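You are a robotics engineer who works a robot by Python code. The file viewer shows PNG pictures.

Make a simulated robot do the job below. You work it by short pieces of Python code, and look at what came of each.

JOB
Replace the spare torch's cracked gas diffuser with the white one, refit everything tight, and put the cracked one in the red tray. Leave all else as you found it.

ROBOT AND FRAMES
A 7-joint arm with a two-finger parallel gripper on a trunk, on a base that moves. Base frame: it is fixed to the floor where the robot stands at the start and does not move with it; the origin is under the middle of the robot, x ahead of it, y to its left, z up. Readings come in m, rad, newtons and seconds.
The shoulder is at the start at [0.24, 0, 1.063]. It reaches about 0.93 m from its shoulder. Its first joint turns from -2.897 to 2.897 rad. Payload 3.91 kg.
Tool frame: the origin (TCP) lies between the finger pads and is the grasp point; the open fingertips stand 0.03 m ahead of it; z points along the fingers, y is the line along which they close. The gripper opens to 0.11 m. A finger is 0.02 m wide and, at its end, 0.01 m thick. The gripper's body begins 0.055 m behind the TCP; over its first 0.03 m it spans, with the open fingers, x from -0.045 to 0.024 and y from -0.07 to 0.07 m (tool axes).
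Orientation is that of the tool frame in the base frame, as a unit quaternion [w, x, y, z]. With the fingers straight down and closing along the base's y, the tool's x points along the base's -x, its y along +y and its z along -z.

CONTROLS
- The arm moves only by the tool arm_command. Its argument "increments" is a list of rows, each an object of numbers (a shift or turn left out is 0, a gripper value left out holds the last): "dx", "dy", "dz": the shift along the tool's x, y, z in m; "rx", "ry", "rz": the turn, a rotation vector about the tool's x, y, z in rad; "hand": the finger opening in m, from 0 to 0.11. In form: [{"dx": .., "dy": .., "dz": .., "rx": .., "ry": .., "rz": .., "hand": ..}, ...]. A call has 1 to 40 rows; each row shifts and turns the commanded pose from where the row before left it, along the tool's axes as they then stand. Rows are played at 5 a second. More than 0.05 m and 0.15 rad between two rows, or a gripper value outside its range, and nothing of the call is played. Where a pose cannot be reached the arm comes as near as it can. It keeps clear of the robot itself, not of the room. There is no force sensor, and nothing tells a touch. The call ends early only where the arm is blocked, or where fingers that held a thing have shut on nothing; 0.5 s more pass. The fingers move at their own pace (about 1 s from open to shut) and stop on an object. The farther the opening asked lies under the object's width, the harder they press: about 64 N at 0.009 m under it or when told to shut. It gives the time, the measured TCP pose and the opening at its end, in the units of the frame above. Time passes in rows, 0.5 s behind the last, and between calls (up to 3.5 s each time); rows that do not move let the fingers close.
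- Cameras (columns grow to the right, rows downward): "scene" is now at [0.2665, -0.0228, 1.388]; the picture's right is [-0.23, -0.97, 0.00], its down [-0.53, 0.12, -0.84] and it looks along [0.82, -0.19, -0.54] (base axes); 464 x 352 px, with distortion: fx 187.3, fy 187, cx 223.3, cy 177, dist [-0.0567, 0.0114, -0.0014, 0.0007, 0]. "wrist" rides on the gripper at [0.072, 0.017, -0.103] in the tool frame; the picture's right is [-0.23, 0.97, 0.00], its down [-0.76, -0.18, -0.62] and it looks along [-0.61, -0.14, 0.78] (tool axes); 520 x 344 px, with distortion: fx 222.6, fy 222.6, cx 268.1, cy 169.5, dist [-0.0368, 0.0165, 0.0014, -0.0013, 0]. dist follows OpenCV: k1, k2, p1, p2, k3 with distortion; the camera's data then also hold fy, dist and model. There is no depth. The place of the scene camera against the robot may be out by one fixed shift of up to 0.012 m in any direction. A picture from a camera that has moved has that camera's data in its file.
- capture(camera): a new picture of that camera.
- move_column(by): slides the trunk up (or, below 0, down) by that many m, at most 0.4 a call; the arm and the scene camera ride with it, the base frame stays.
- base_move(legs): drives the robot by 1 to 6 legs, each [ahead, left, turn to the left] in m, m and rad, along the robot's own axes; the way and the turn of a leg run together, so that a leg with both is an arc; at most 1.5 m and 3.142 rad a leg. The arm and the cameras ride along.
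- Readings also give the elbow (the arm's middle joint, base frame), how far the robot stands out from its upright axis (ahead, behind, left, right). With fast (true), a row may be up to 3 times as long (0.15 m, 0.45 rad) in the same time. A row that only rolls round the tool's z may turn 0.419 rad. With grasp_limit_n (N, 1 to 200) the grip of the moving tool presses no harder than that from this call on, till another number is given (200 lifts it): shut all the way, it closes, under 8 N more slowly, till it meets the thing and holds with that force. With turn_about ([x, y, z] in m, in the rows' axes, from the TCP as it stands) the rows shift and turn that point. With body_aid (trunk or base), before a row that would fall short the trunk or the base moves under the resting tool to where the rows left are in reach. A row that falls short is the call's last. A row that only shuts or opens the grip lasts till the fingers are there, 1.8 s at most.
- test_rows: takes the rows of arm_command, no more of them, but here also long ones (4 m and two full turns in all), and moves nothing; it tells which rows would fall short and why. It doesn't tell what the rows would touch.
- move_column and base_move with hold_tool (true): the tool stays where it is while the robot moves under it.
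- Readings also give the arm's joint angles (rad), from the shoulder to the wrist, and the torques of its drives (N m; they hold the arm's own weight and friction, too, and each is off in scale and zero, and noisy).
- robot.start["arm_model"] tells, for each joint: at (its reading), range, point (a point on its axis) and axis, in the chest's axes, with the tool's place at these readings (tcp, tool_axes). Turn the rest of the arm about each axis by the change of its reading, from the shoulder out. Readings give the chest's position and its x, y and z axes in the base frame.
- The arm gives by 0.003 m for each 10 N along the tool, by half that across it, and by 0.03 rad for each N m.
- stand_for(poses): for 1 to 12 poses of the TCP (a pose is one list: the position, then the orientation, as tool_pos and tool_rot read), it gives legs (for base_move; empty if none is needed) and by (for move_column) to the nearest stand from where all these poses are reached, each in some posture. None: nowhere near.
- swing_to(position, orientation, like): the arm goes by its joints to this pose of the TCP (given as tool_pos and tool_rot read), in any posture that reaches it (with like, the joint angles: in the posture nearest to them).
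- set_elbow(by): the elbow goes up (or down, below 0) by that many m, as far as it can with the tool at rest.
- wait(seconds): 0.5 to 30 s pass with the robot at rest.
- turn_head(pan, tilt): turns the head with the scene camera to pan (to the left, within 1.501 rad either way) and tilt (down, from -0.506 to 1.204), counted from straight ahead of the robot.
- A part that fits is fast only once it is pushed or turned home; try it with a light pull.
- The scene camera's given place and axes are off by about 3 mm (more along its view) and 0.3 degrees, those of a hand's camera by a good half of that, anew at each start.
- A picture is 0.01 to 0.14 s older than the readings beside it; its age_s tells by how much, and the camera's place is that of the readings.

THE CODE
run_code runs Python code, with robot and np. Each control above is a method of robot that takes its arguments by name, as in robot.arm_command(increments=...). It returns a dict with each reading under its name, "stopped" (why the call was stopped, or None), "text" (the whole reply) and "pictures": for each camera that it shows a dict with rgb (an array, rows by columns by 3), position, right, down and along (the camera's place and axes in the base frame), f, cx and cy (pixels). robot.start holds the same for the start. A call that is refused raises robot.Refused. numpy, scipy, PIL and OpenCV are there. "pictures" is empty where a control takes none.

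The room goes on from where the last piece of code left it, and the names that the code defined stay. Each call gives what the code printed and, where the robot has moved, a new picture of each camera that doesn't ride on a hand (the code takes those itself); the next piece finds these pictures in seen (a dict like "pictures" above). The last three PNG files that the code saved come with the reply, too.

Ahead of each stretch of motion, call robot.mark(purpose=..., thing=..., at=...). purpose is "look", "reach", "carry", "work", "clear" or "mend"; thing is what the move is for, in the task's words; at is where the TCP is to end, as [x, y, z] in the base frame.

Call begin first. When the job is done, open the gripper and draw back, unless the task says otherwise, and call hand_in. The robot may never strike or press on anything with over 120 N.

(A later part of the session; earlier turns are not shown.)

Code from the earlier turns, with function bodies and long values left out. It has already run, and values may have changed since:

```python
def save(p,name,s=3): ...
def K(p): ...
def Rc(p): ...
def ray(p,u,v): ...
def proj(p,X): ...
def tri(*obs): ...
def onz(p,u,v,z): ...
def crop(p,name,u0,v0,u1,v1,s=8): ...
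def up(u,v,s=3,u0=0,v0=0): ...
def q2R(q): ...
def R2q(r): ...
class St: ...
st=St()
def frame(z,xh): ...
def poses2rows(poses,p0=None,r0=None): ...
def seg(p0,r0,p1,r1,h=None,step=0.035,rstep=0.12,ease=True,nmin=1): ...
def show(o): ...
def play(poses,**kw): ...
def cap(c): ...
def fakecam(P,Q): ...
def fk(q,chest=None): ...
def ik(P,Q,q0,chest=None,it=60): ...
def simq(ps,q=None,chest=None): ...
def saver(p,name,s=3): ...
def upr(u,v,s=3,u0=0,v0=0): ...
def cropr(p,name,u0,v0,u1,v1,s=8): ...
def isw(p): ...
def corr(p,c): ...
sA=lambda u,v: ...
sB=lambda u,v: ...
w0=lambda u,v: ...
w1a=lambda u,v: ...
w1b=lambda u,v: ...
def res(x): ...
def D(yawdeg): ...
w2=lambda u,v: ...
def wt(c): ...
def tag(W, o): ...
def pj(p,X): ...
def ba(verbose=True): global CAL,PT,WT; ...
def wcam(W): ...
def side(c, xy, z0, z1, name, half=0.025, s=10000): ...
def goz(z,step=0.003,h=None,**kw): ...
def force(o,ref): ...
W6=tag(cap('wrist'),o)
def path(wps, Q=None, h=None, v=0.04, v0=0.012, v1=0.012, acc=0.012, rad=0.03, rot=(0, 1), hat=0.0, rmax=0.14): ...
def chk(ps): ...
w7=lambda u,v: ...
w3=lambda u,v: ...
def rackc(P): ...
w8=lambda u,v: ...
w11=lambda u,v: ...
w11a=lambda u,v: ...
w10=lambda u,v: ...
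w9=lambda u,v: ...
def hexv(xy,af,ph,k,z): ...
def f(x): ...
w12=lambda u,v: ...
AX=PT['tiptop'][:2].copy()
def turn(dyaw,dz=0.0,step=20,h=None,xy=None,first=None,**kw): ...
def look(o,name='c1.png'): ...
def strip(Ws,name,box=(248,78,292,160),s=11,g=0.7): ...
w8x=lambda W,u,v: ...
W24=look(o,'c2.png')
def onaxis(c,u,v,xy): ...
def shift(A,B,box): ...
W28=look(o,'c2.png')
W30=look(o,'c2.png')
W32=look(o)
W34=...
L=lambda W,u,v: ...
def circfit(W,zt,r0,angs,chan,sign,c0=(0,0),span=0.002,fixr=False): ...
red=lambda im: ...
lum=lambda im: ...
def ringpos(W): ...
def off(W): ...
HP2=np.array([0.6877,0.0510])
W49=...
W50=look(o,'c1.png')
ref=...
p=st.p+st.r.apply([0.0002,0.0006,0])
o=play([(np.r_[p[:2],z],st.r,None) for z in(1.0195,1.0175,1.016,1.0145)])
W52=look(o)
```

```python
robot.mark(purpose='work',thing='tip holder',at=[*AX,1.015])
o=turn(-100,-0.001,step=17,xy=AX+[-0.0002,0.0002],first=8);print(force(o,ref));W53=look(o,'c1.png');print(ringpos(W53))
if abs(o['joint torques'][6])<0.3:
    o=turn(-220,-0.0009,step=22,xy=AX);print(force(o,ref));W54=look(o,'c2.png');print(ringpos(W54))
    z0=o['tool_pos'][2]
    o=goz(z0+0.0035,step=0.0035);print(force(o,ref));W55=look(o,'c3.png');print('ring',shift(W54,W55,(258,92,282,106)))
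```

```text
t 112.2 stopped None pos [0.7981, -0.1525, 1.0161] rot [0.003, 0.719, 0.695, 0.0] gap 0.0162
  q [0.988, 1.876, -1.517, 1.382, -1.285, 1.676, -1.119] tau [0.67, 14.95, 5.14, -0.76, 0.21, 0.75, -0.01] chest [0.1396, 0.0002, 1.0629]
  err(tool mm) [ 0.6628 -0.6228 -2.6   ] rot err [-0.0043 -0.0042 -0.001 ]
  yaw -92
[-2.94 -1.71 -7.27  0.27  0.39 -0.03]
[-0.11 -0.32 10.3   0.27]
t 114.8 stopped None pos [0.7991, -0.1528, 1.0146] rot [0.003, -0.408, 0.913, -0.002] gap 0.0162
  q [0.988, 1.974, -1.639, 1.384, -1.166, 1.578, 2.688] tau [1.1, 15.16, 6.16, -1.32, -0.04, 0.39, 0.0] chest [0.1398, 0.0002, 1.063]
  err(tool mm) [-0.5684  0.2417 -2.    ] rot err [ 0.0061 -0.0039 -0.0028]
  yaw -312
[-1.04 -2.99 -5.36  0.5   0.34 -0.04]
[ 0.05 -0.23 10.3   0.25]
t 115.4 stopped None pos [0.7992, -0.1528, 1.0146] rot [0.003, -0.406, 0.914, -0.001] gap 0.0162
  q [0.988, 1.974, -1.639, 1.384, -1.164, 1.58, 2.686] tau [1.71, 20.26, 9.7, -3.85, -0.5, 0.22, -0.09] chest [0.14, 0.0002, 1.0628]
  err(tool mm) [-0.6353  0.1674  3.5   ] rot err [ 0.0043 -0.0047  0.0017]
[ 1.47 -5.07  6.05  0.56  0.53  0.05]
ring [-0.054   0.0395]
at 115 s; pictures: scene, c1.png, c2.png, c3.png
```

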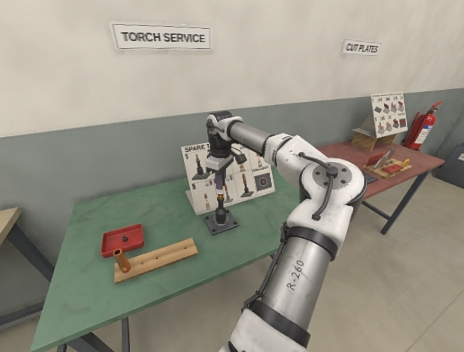

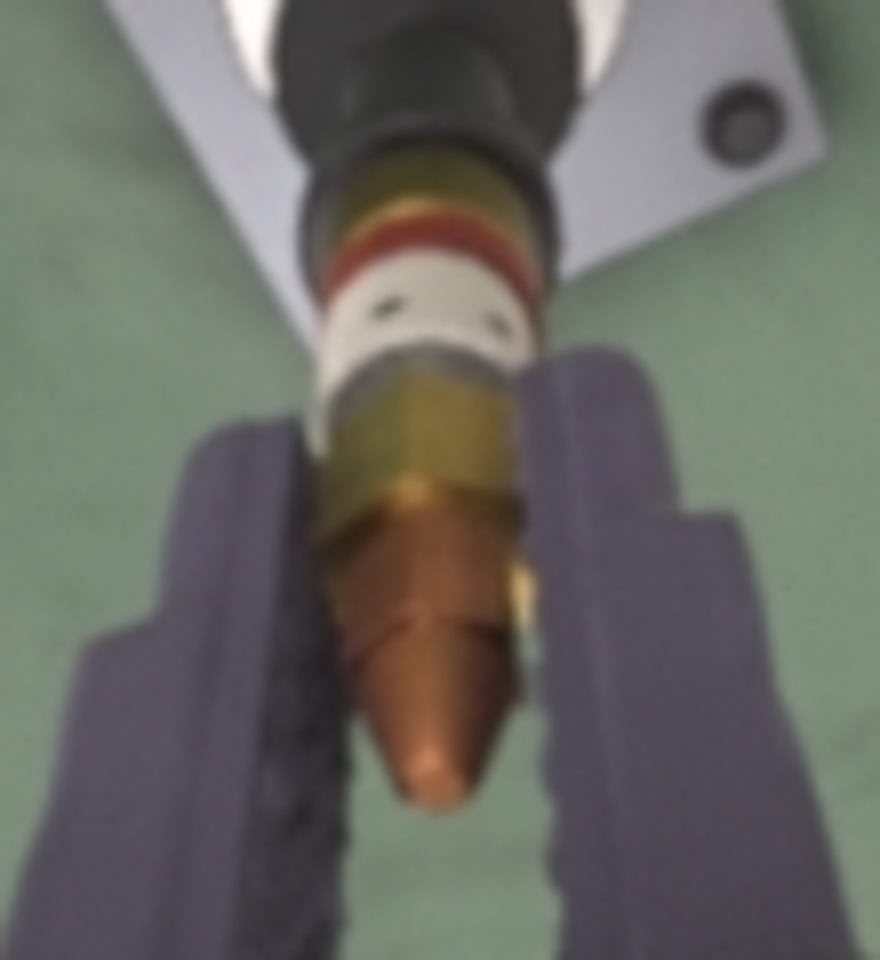

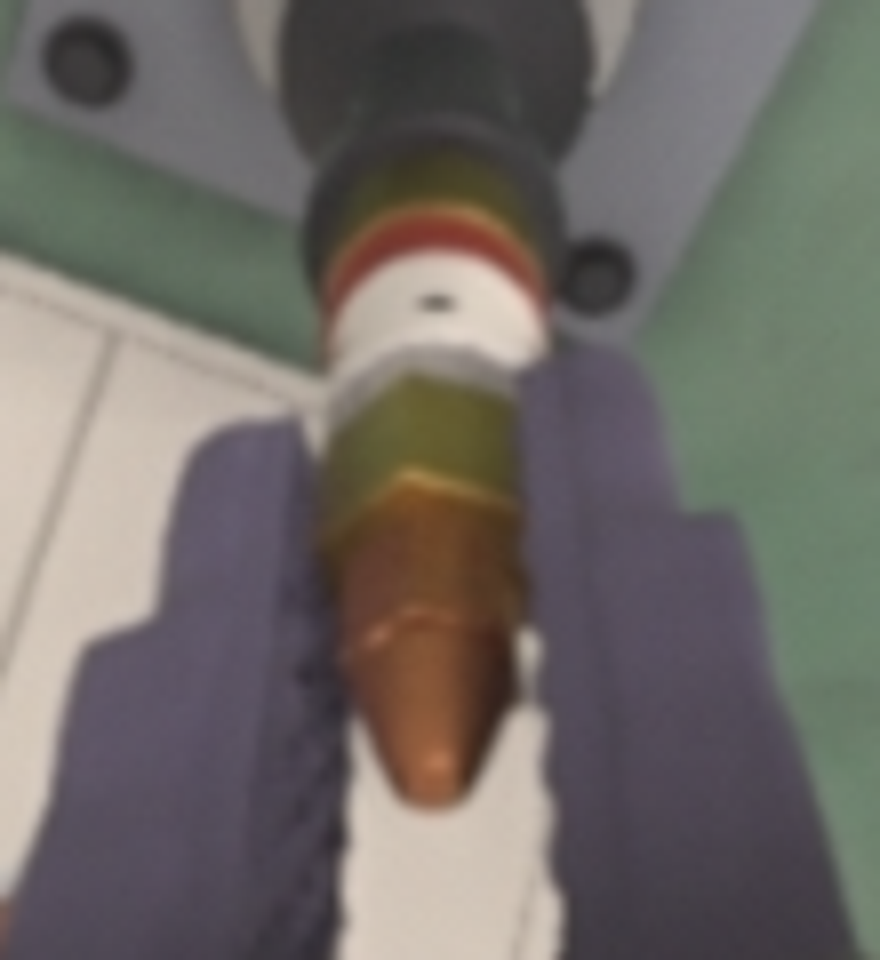

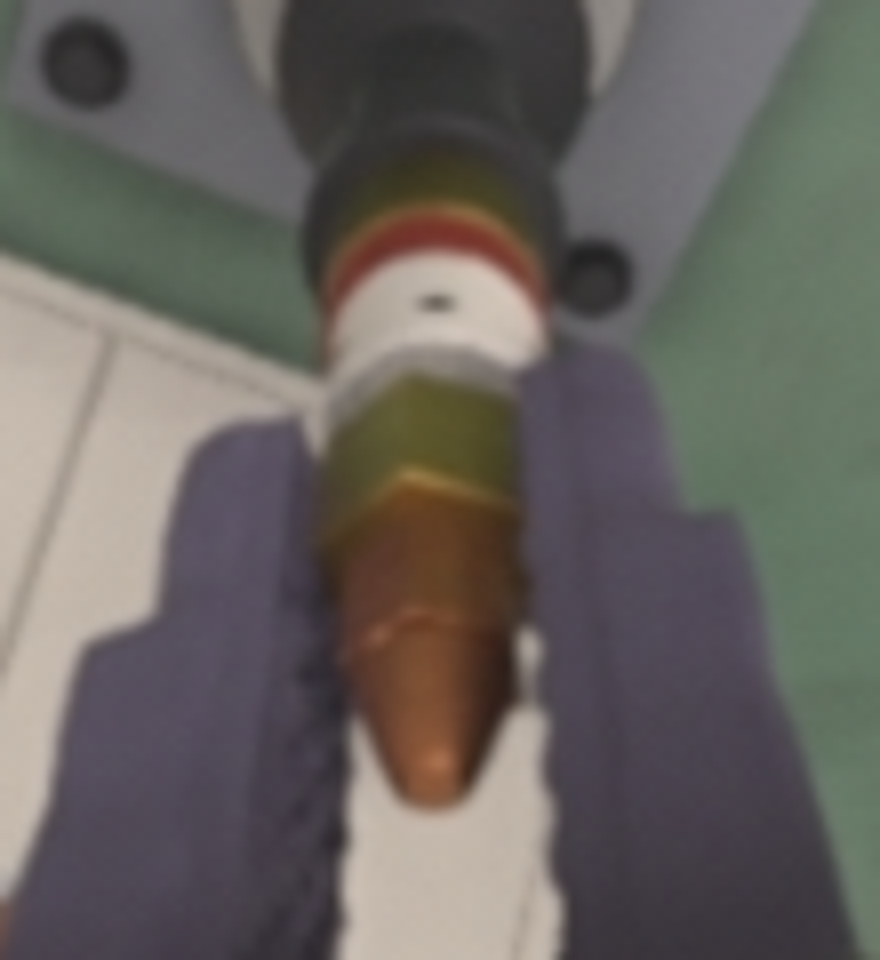

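```python
IN=320;zc=1.0148
robot.mark(purpose='work',thing='tip holder',at=[*AX,1.011])
Ws=[]
for k in range(3):
    o=play([(np.r_[AX,zc],st.r,None),(np.r_[AX,zc],st.r,0.03)] if k==0 else [(st.p,st.r,0.03)])
    o=turn(300,zc-st.p[2],step=23.5);ref=o
    o=play([(st.p,st.r,0.0)])
    if not 0.0155<o['finger_gap']<0.0172: print('odd gap');break
    o=turn(-300,-0.0016,step=22);IN+=300;zc-=0.00125;print(IN,force(o,ref));Ws.append(look(o,'c1.png'))
    if o['joint torques'][6]>0.12 or o['finger_gap']>0.0172: print('torque');break
strip(Ws,'c2.png',box=(248,80,292,180),s=10,g=1)
```

```text
t 116.3 stopped None pos [0.7988, -0.1551, 1.015] rot [0.003, -0.406, 0.914, -0.001] gap 0.0302
  q [0.99, 1.974, -1.639, 1.382, -1.164, 1.58, 2.684] tau [-0.31, 17.94, 8.71, -2.89, -0.08, -0.09, -0.09] chest [0.1398, 0.0, 1.063]
  err(tool mm) [ 1.3416 -1.0744 -0.2   ] rot err [ 0.0043 -0.0047  0.0017]
t 119.4 stopped None pos [0.7988, -0.1532, 1.0135] rot [0.001, 0.103, 0.995, 0.001] gap 0.0302
  q [0.981, 1.787, -1.415, 1.381, -1.382, 1.756, -2.499] tau [0.31, 19.13, 9.62, -0.61, 0.0, -0.02, -0.03] chest [0.1399, 0.0, 1.0623]
  err(tool mm) [0.1354 0.1594 1.3   ] rot err [-0.0022 -0.0018 -0.0031]
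  yaw -12
t 120.2 stopped None pos [0.7984, -0.1532, 1.0147] rot [0.002, 0.107, 0.994, 0.002] gap 0.0163
  q [0.981, 1.787, -1.415, 1.382, -1.382, 1.756, -2.489] tau [0.8, 18.04, 9.19, -1.41, -0.28, 0.06, -0.06] chest [0.1398, 0.0002, 1.0624]
  err(tool mm) [0.5267 0.0763 0.1   ] rot err [-0.0044 -0.0036  0.005 ]
t 123.5 stopped None pos [0.7984, -0.1534, 1.0123] rot [-0.001, -0.406, 0.914, 0.0] gap 0.0162
  q [0.986, 1.953, -1.618, 1.381, -1.187, 1.599, 2.697] tau [1.29, 16.85, 7.06, -3.05, -0.55, 0.33, -0.03] chest [0.1398, 0.0002, 1.0627]
  err(tool mm) [0.3459 0.3604 0.9   ] rot err [-0.0008  0.0018  0.0017]
  yaw -312
620 [ 8.99 -5.43 -2.43  0.47  1.87 -0.  ]
t 124.3 stopped None pos [0.7992, -0.1548, 1.012] rot [0.0, -0.403, 0.915, 0.0] gap 0.0302
  q [0.99, 1.953, -1.62, 1.382, -1.187, 1.597, 2.7] tau [-0.04, 17.86, 8.87, -2.48, -0.06, -0.1, -0.12] chest [0.1398, 0.0001, 1.0627]
  err(tool mm) [ 0.851  -1.1709  1.2   ] rot err [-0.    -0.     0.008]
t 127.4 stopped None pos [0.7969, -0.1533, 1.0131] rot [0.002, 0.105, 0.994, 0.001] gap 0.0302
  q [0.983, 1.775, -1.407, 1.389, -1.395, 1.761, -2.489] tau [-0.43, 17.81, 9.06, -1.26, -0.17, -0.12, -0.03] chest [0.1397, 0.0001, 1.0627]
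  err(tool mm) [ 1.9731 -0.3334  0.45  ] rot err [-0.0024 -0.0038  0.001 ]
  yaw -12
t 128.2 stopped None pos [0.7972, -0.1533, 1.0129] rot [0.002, 0.105, 0.994, 0.001] gap 0.0163
  q [0.983, 1.775, -1.407, 1.389, -1.395, 1.761, -2.487] tau [0.26, 18.44, 9.13, -1.15, -0.13, -0.07, -0.07] chest [0.1398, 0.0001, 1.0627]
  err(tool mm) [ 1.6797 -0.2711  0.65  ] rot err [-0.0024 -0.0038  0.001 ]
t 131.4 stopped None pos [0.7971, -0.1532, 1.01] rot [0.0, -0.406, 0.914, 0.001] gap 0.0162
  q [0.986, 1.977, -1.655, 1.382, -1.154, 1.571, 2.684] tau [0.06, 18.14, 8.85, -2.73, -0.19, -0.11, -0.04] chest [0.1397, 0.0002, 1.0631]
  err(tool mm) [1.0672 1.4603 1.95  ] rot err [-0.0018 -0.0008  0.0017]
  yaw -312
920 [ 3.76 -2.4   1.68  0.44  0.74  0.01]
t 132.2 stopped None pos [0.7971, -0.1532, 1.01] rot [-0.001, -0.406, 0.914, 0.0] gap 0.03
  q [0.986, 1.977, -1.655, 1.384, -1.155, 1.571, 2.684] tau [-0.2, 17.68, 8.7, -2.89, -0.1, -0.07, -0.11] chest [0.1398, 0.0001, 1.0631]
  err(tool mm) [1.0672 1.4603 1.95  ] rot err [-0.0008  0.0018  0.0017]
t 135.3 stopped None pos [0.7988, -0.1533, 1.0115] rot [0.001, 0.104, 0.995, -0.003] gap 0.03
  q [0.976, 1.758, -1.388, 1.388, -1.421, 1.782, -2.489] tau [-0.18, 18.92, 8.77, -0.5, -0.17, 0.0, -0.04] chest [0.1398, 0.0001, 1.0623]
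  err(tool mm) [0.1146 0.0616 0.8   ] rot err [ 0.0058 -0.0026 -0.0012]
  yaw -12
t 136.3 stopped None pos [0.7989, -0.1533, 1.0115] rot [0.001, 0.104, 0.995, -0.002] gap 0.016
  q [0.976, 1.758, -1.386, 1.388, -1.421, 1.782, -2.489] tau [-0.16, 18.54, 9.14, -0.78, -0.1, -0.11, -0.08] chest [0.1398, 0.0001, 1.0623]
  err(tool mm) [0.0168 0.0824 0.8   ] rot err [ 0.0038 -0.0024 -0.0012]
t 139.6 stopped None pos [0.799, -0.1531, 1.0109] rot [0.001, -0.405, 0.914, 0.0] gap 0.0165
  q [0.988, 1.974, -1.649, 1.388, -1.161, 1.567, 2.691] tau [0.72, 16.97, 7.13, -1.64, 0.24, 0.43, -0.01] chest [0.1399, 0.0001, 1.0629]
  err(tool mm) [-0.2785  0.1153 -0.2   ] rot err [ 0.0008 -0.0018  0.0035]
  yaw -312
1220 [ 3.3  -3.12 -1.68  0.83  1.18 -0.03]
at 140 s; pictures: scene, c1.png, c2.png
```

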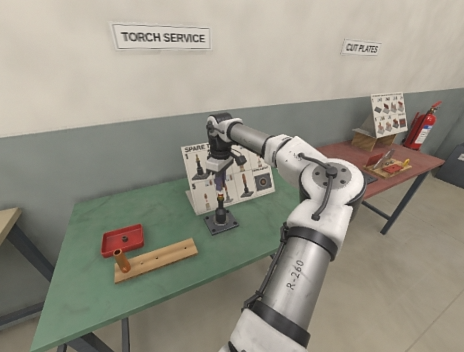

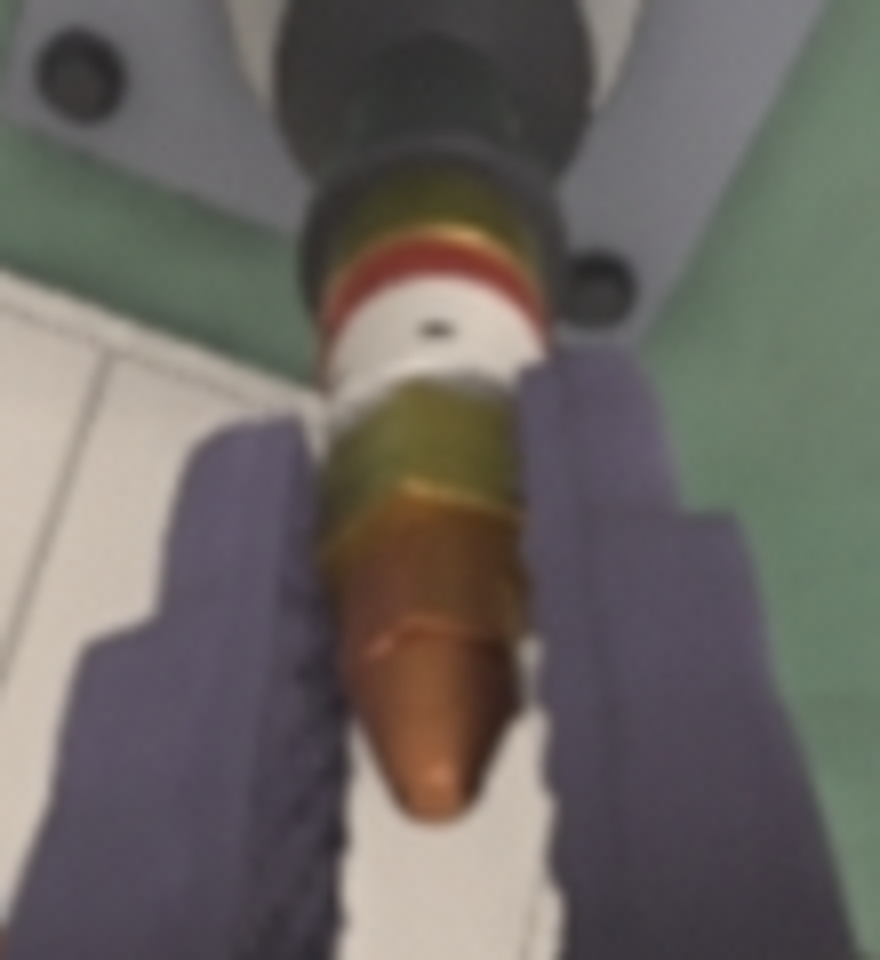

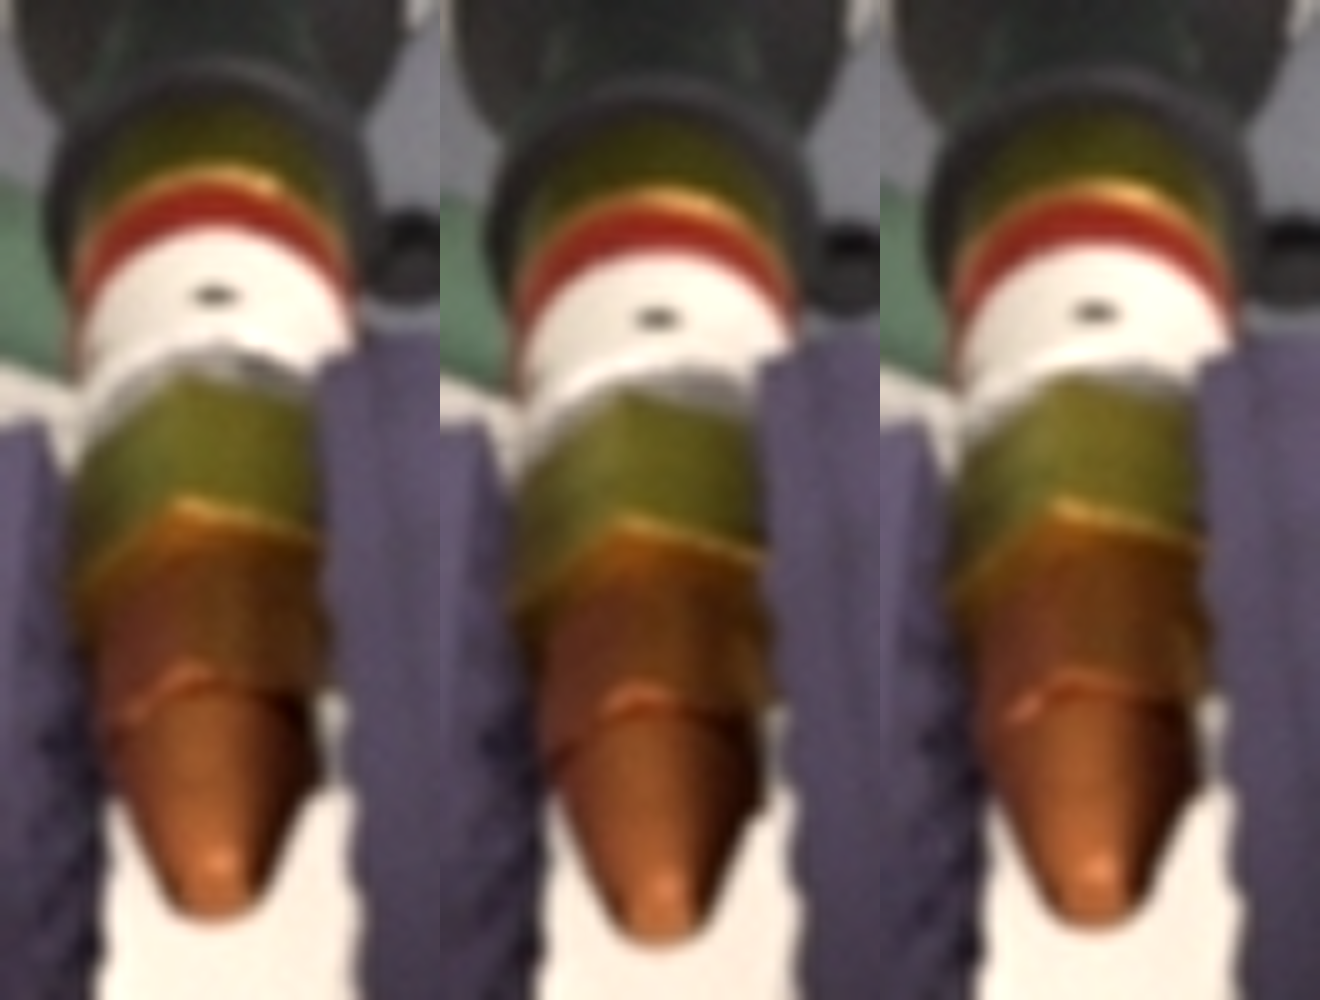

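```python
import io,contextlib
def quiet(f,*a,**k):
    with contextlib.redirect_stdout(io.StringIO()): o=f(*a,**k)
    print('yaw',st.yaw,'tau7',o['joint torques'][6],'q7',o['joint angles'][6],'lag %.3f'%(st.r.inv()*q2R(o['tool_rot'])).as_rotvec()[2],'gap',o['finger_gap'],'z',o['tool_pos'][2],o['stopped']);return o
o=quiet(play,[(st.p,st.r,0.03)])
o=quiet(turn,300,1.0113-st.p[2],step=23.5);ref=o
o=quiet(play,[(st.p,st.r,0.0)])
o=quiet(turn,-150,-0.0006,step=22);IN+=150
while o['joint torques'][6]<0.1 and o['finger_gap']<0.0171 and st.yaw>-310:
    o=quiet(turn,-15,-0.00006,step=15);IN+=15
print(IN);W56=look(o)
```

```text
yaw -312 tau7 -0.12 q7 2.691 lag 0.004 gap 0.0304 z 1.0094 None
yaw -12 tau7 -0.04 q7 -2.492 lag -0.001 gap 0.0304 z 1.0107 None
yaw -12 tau7 -0.03 q7 -2.491 lag -0.001 gap 0.0165 z 1.0091 None
yaw -162 tau7 -0.05 q7 0.089 lag -0.001 gap 0.0162 z 1.0091 None
yaw -177 tau7 -0.04 q7 0.344 lag -0.002 gap 0.0162 z 1.0091 None
yaw -192 tau7 -0.07 q7 0.6 lag 0.001 gap 0.0162 z 1.009 None
yaw -207 tau7 -0.05 q7 0.869 lag 0.001 gap 0.0162 z 1.009 None
yaw -222 tau7 -0.01 q7 1.124 lag 0.002 gap 0.0162 z 1.0089 None
yaw -237 tau7 0.04 q7 1.393 lag -0.005 gap 0.0162 z 1.0088 None
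yaw -252 tau7 0.35 q7 1.642 lag -0.010 gap 0.0161 z 1.0088 None
1460
at 150 s; pictures: scene, c1.png
```

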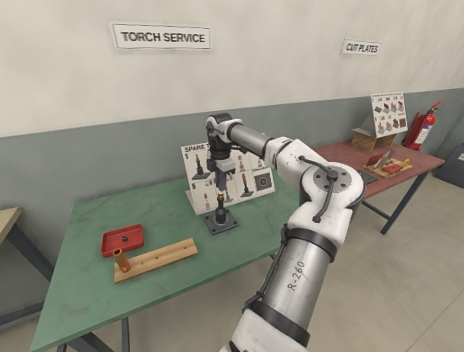

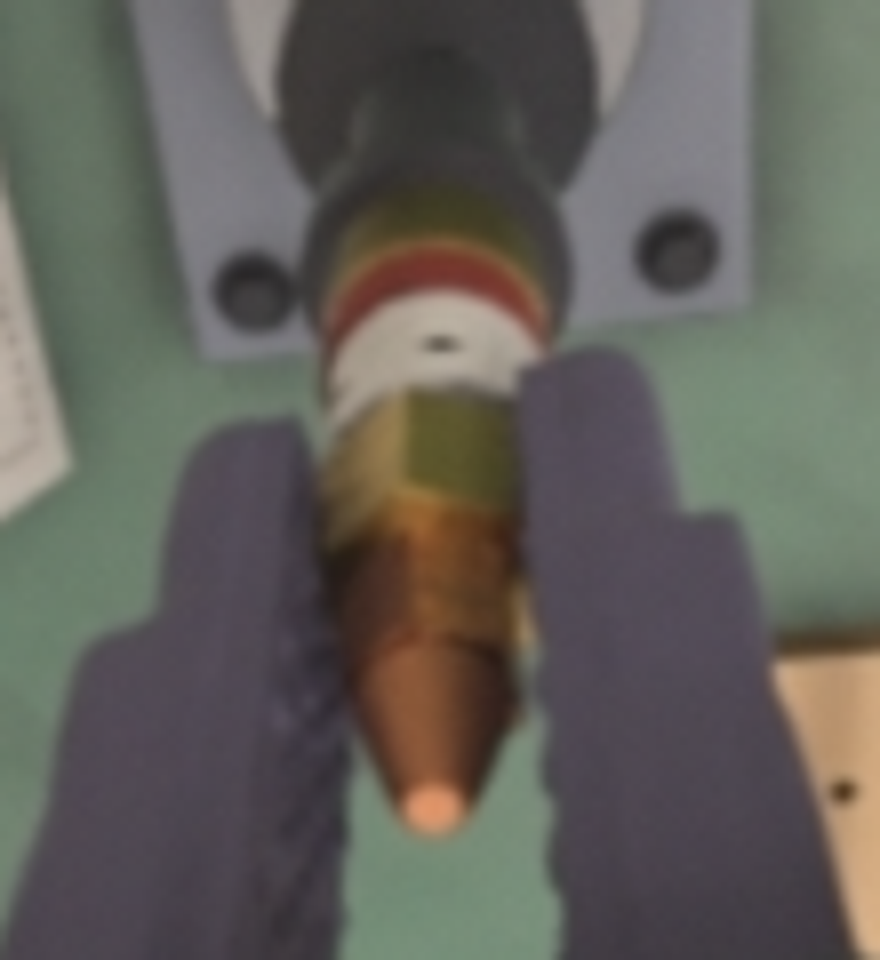

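```python
o=quiet(turn,-5,0,step=15);IN+=5;W57=look(o)
print('holder',shift(W56,W57,(259,120,277,140)),'tip',shift(W56,W57,(260,140,278,158)))
strip([W24,W56,W57],'c2.png',box=(248,90,292,180),s=11,g=0.9)
```

```text
yaw -257 tau7 0.5 q7 1.719 lag -0.014 gap 0.0161 z 1.0088 None
holder [-0.1092  0.2618] tip [0.1216 0.1143]
at 150 s; pictures: scene, c1.png, c2.png
```

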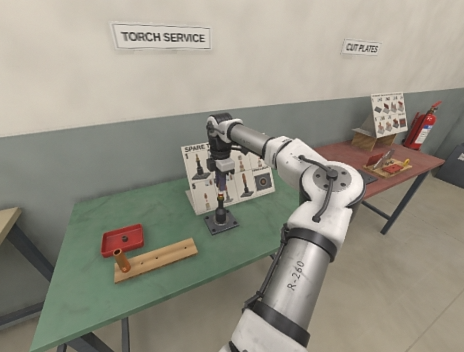

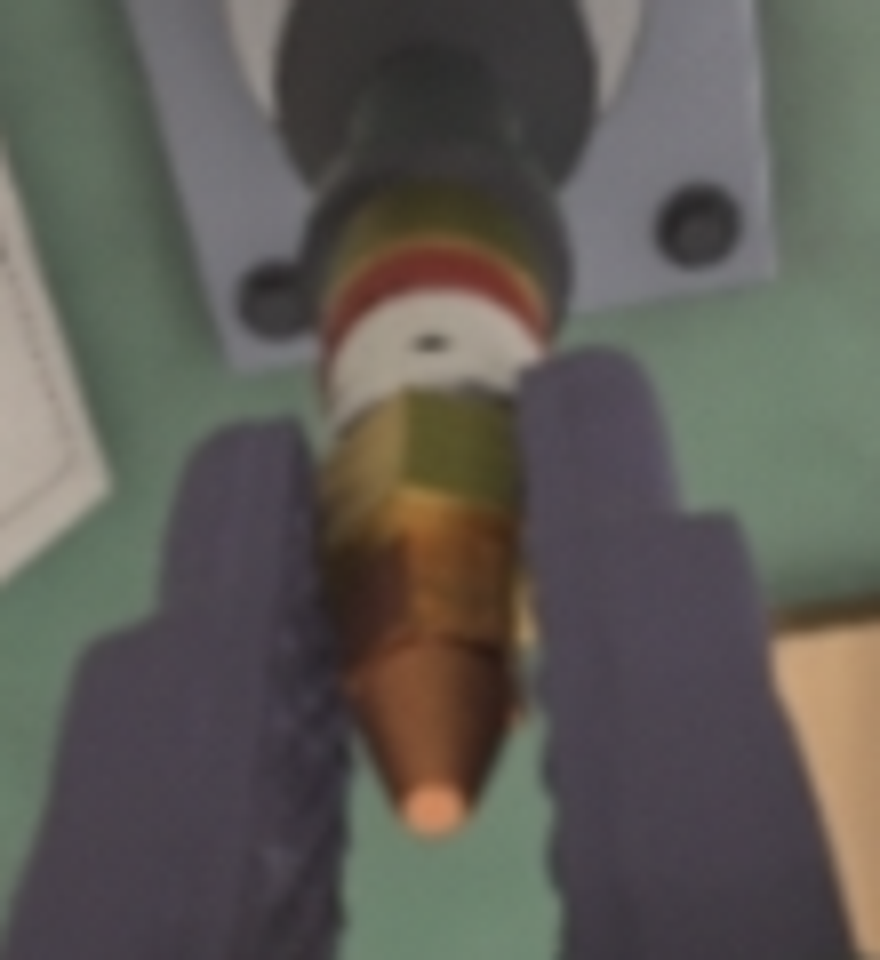

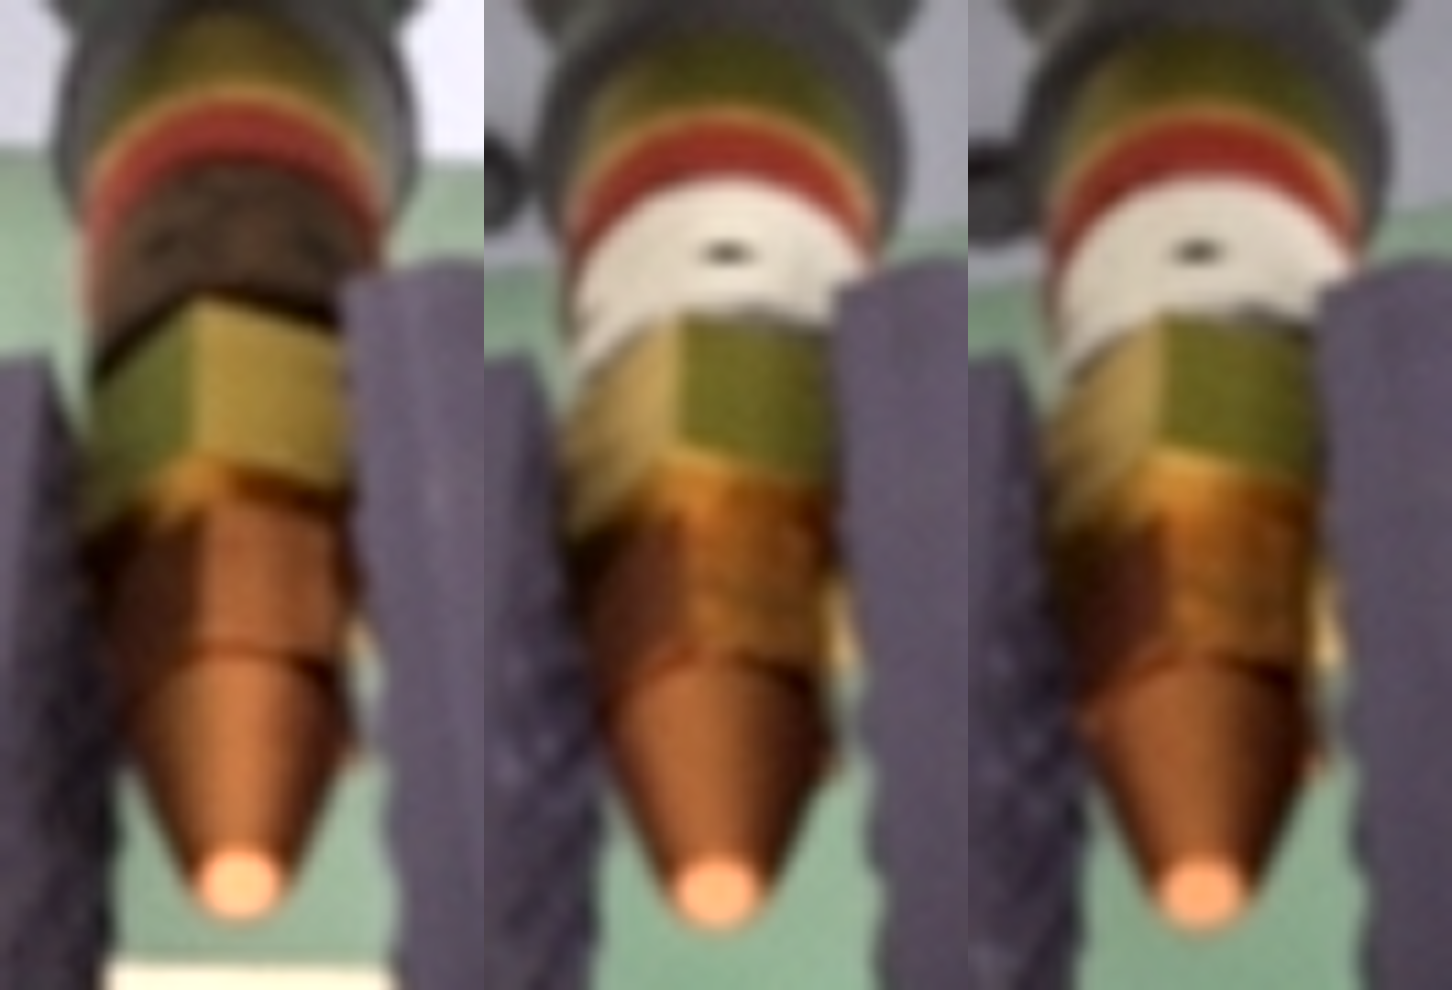

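```python
robot.mark(purpose='reach',thing='contact tip',at=[*AX,1.0275])
o=quiet(play,[(st.p,st.r,0.028)]);W58=look(o)
strip([W56,W57,W58],'c2.png',box=(248,90,292,180),s=11,g=0.9)
```

```text
yaw -257 tau7 0.0 q7 1.738 lag 0.003 gap 0.0285 z 1.0097 None
at 151 s; pictures: scene, c1.png, c2.png
```

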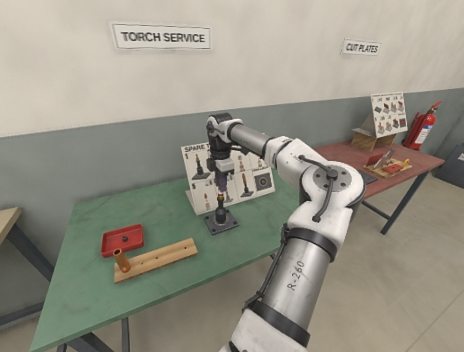

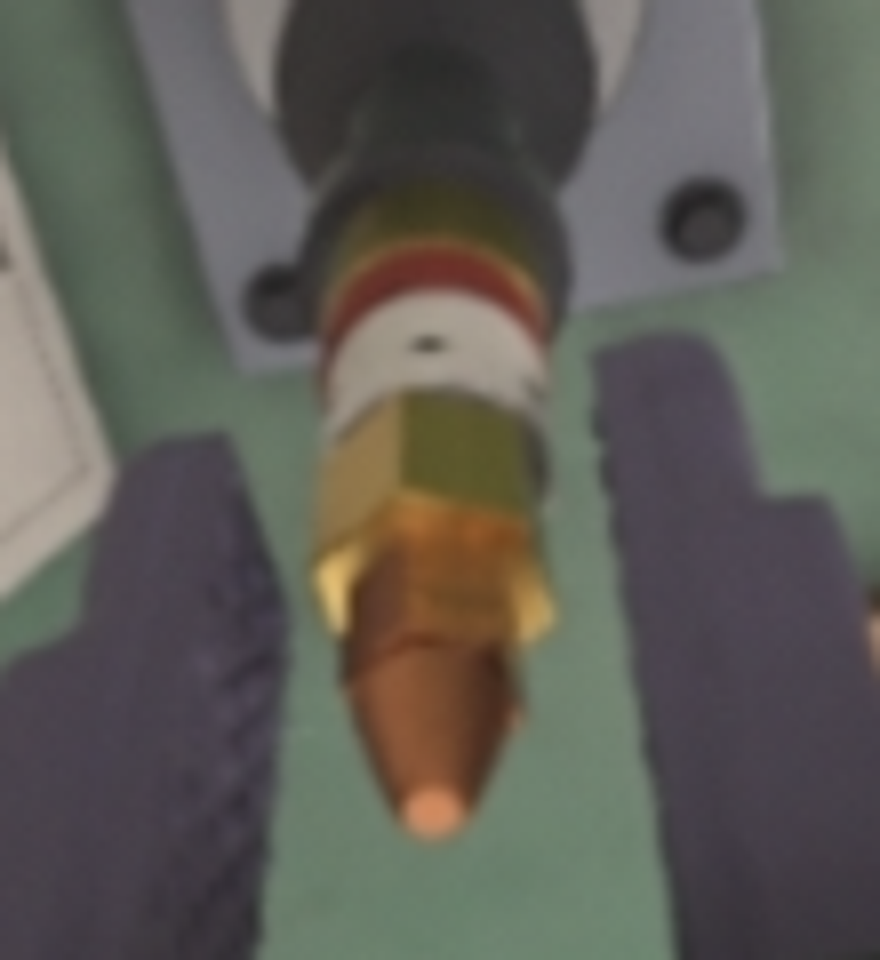

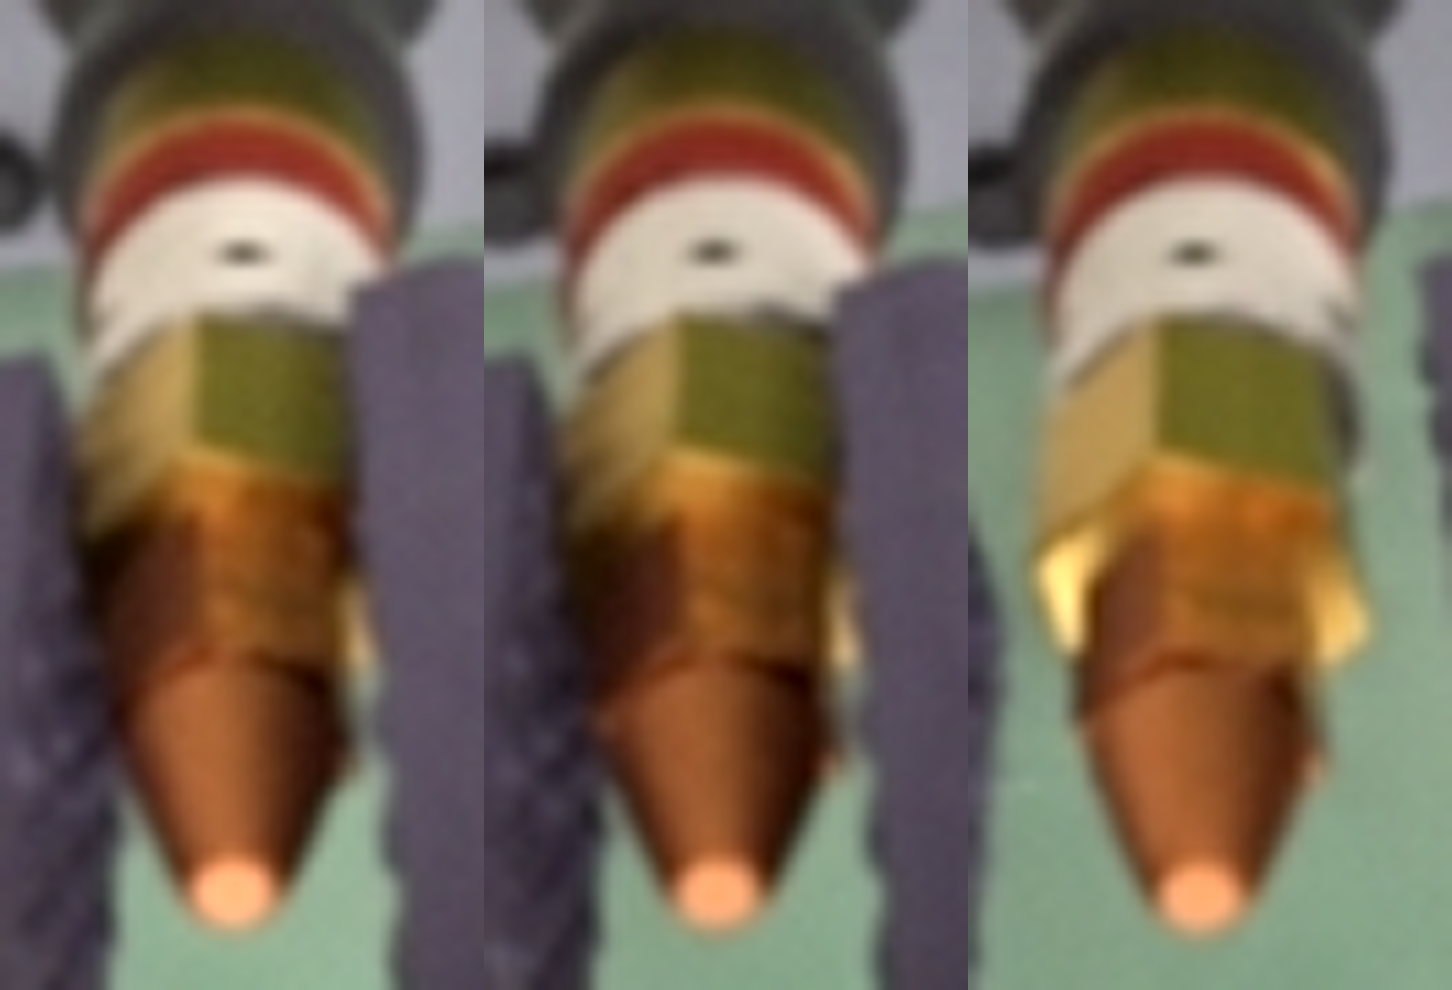

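```python
o=quiet(play,seg(st.p,st.r,np.r_[AX,1.0272],D(-253),step=0.01,ease=False));st.yaw=-253;ref=o
o=quiet(play,[(st.p,st.r,0.0)]);Wt=[look(o)]
robot.mark(purpose='work',thing='contact tip',at=[*AX,1.0272])
if o['finger_gap']<0.012:
    for k in range(2):
        o=quiet(turn,-5,0);Wt.append(look(o))
        if o['joint torques'][6]>0.5:break
strip(Wt,'c2.png',box=(248,80,292,160),s=11,g=0.9)
```

```text
yaw -257 tau7 -0.02 q7 1.66 lag 0.001 gap 0.0285 z 1.0251 None
yaw -253 tau7 -0.02 q7 1.662 lag 0.003 gap 0.0105 z 1.0254 None
yaw -258 tau7 0.29 q7 1.737 lag -0.006 gap 0.0105 z 1.0254 None
yaw -263 tau7 0.33 q7 1.829 lag -0.012 gap 0.0104 z 1.0254 None
at 154 s; pictures: scene, c1.png, c2.png
```

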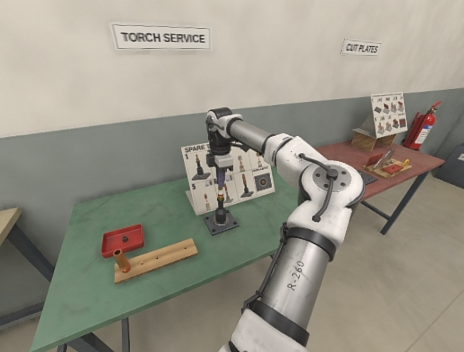

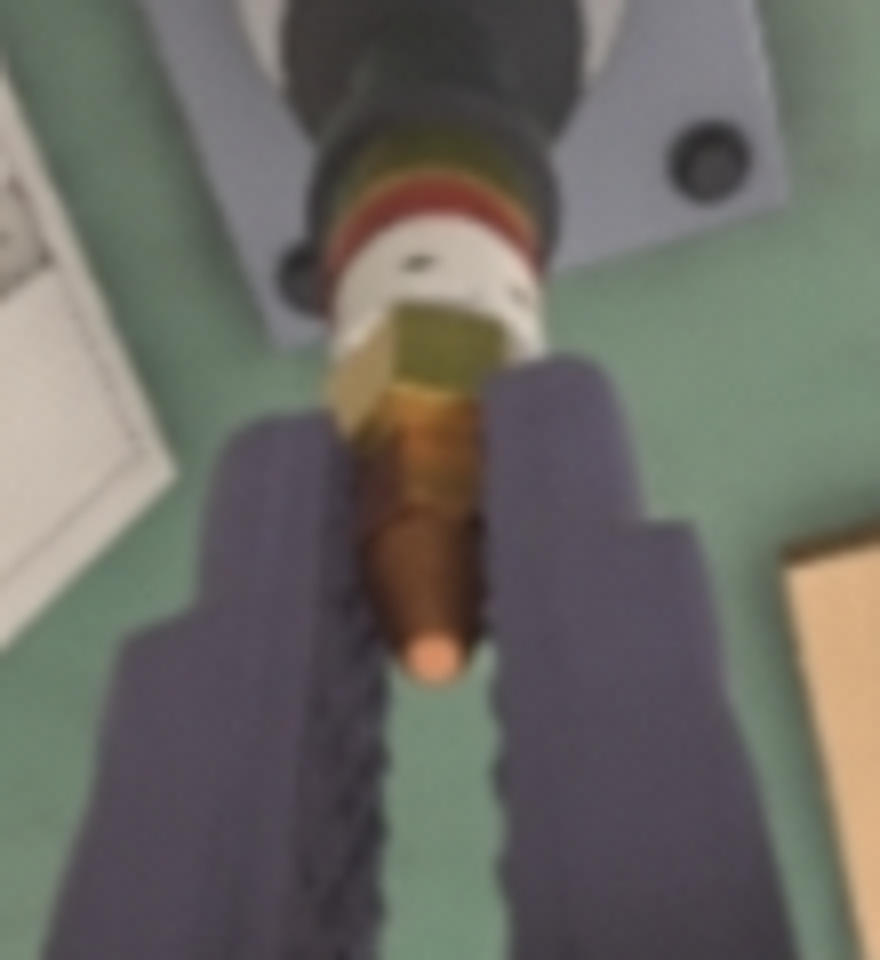

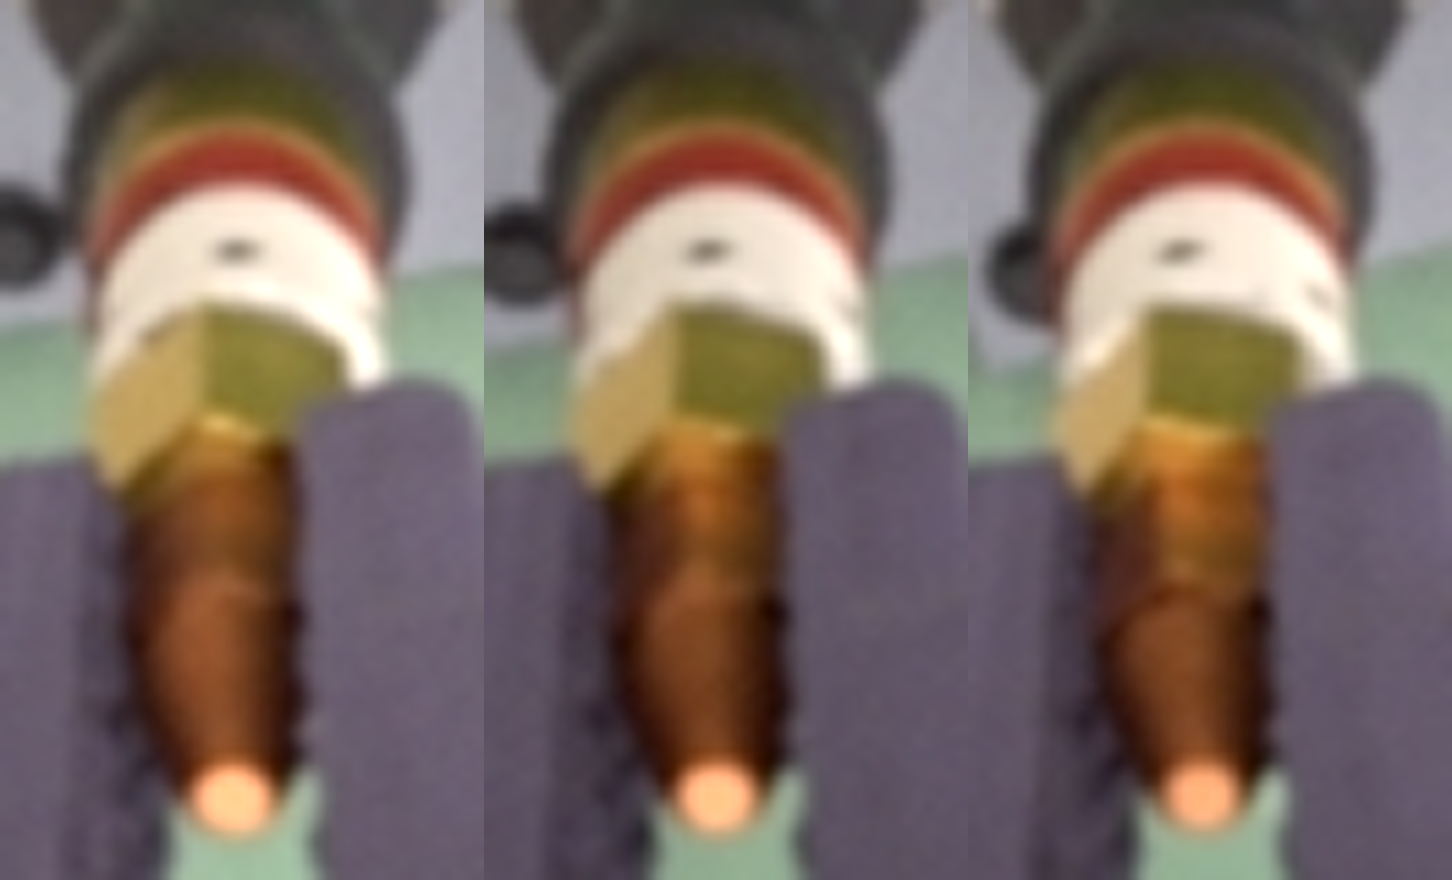

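```python
robot.mark(purpose='clear',thing='contact tip',at=[*AX,1.07])
o=quiet(play,[(st.p,st.r,0.048)]);W59=look(o,'c1.png')
NP2=np.array([0.6568,0.1947]);P=np.r_[NP2,0.8632]
ps=path([[*AX,1.085],[*NP2,0.985],P],Q=D(-110),rad=[0.022,0.035],rot=(0.06,0.8),v0=0.012,v1=0.005,acc=0.008,rmax=0.148)
if chk(ps):
    robot.mark(purpose='reach',thing='torch nozzle',at=P.tolist())
    o=play(ps);st.yaw=-110;ref=o;W60=tag(cap('wrist'),o);crop(W60,'c2.png',170,40,370,220,6)
```

```text
yaw -263 tau7 -0.04 q7 1.838 lag -0.001 gap 0.0475 z 1.0253 None
27 rows: every row is in reach
t 160.6 stopped None pos [0.6565, 0.1954, 0.8617] rot [0.0, 0.82, 0.573, 0.002] gap 0.0475
  q [0.543, 1.635, -1.602, 1.96, -1.525, 1.515, 0.194] tau [0.12, 14.38, 9.41, -0.09, -0.2, -0.22, -0.02] chest [0.1398, -0.0001, 1.0635]
  err(tool mm) [ 0.5552 -0.5213  1.5   ] rot err [-0.0023  0.0033  0.0019]
at 161 s; pictures: scene, c1.png, c2.png
```

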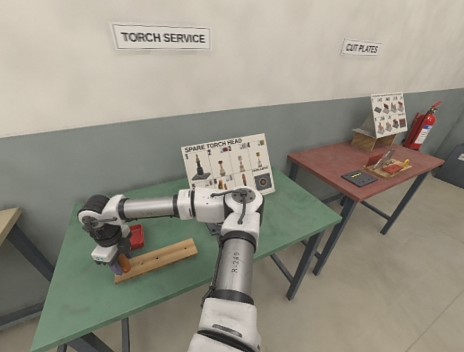

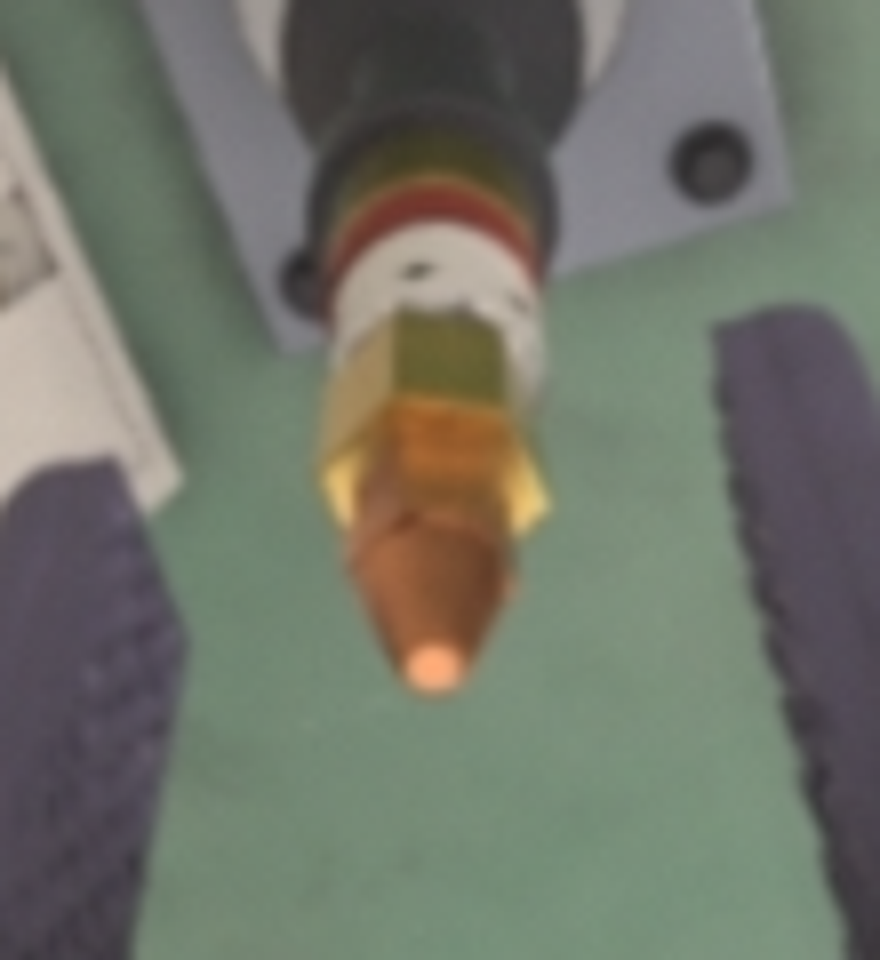

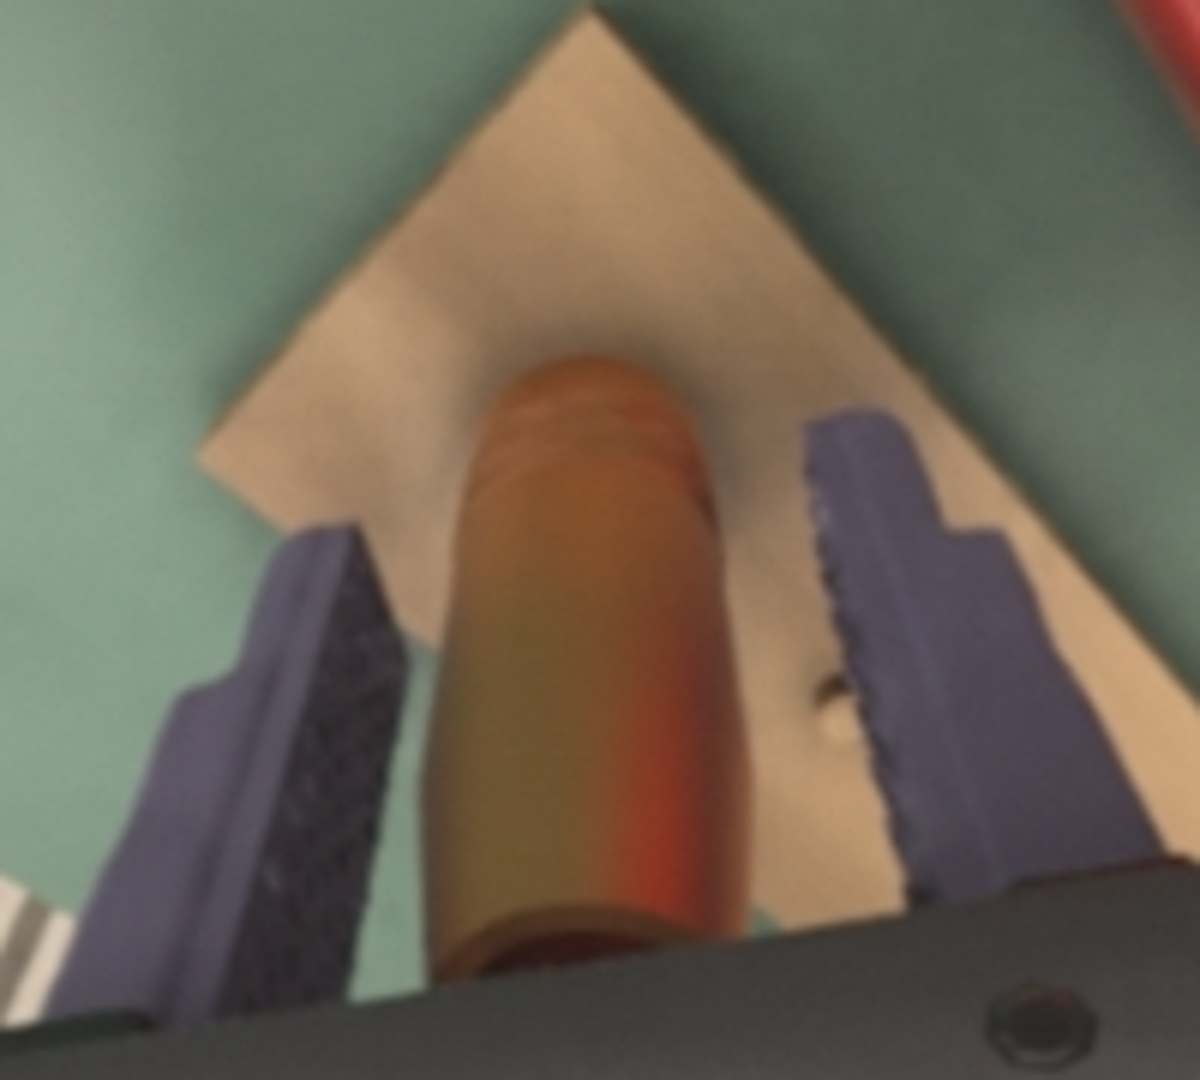

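```python
o=play([(st.p,st.r,0.0)]);W61=tag(cap('wrist'),o)
if 0.027<o['finger_gap']<0.030:
    P=np.r_[AX,1.052]
    ps=path([[*NP2,0.97],[AX[0]-0.02,AX[1]+0.05,1.122],[*AX,1.115],P],rad=[0.05,0.03,0.02],v0=0.006,v1=0.005,acc=0.007)
    if chk(ps):
        robot.mark(purpose='carry',thing='torch nozzle',at=[*AX,0.984])
        o=play(ps);ref=o;W62=tag(cap('wrist'),o);crop(W62,'c1.png',170,40,370,220,6);strip([W6,W34,W62],'c2.png',box=(244,60,296,130),s=10,g=0.8)
        print('nozzle top',shift(W6,W62,(250,184,285,196)),'ring',ringpos(W62))
```

```text
t 161.6 stopped None pos [0.6565, 0.1955, 0.8616] rot [0.0, 0.82, 0.573, 0.002] gap 0.0277
  q [0.545, 1.635, -1.602, 1.96, -1.525, 1.515, 0.194] tau [-0.02, 14.37, 9.76, -0.28, -0.12, -0.15, -0.1] chest [0.1398, -0.0001, 1.0635]
  err(tool mm) [ 0.6491 -0.5555  1.6   ] rot err [-0.0023  0.0033  0.0019]
21 rows: every row is in reach
t 166.3 stopped None pos [0.8001, -0.1541, 1.0493] rot [0.0, 0.82, 0.573, 0.002] gap 0.0277
  q [0.963, 1.855, -1.415, 1.325, -1.326, 1.782, -0.812] tau [-0.48, 18.91, 9.33, -1.73, -0.2, -0.08, -0.02] chest [0.1399, -0.0001, 1.0637]
  err(tool mm) [-0.2621  1.3731  2.7   ] rot err [-0.0023  0.0033  0.0019]
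nozzle top [-0.2667 -1.4704] ring [ 0.13 -1.84 10.3   0.35]
at 166 s; pictures: scene, c1.png, c2.png
```

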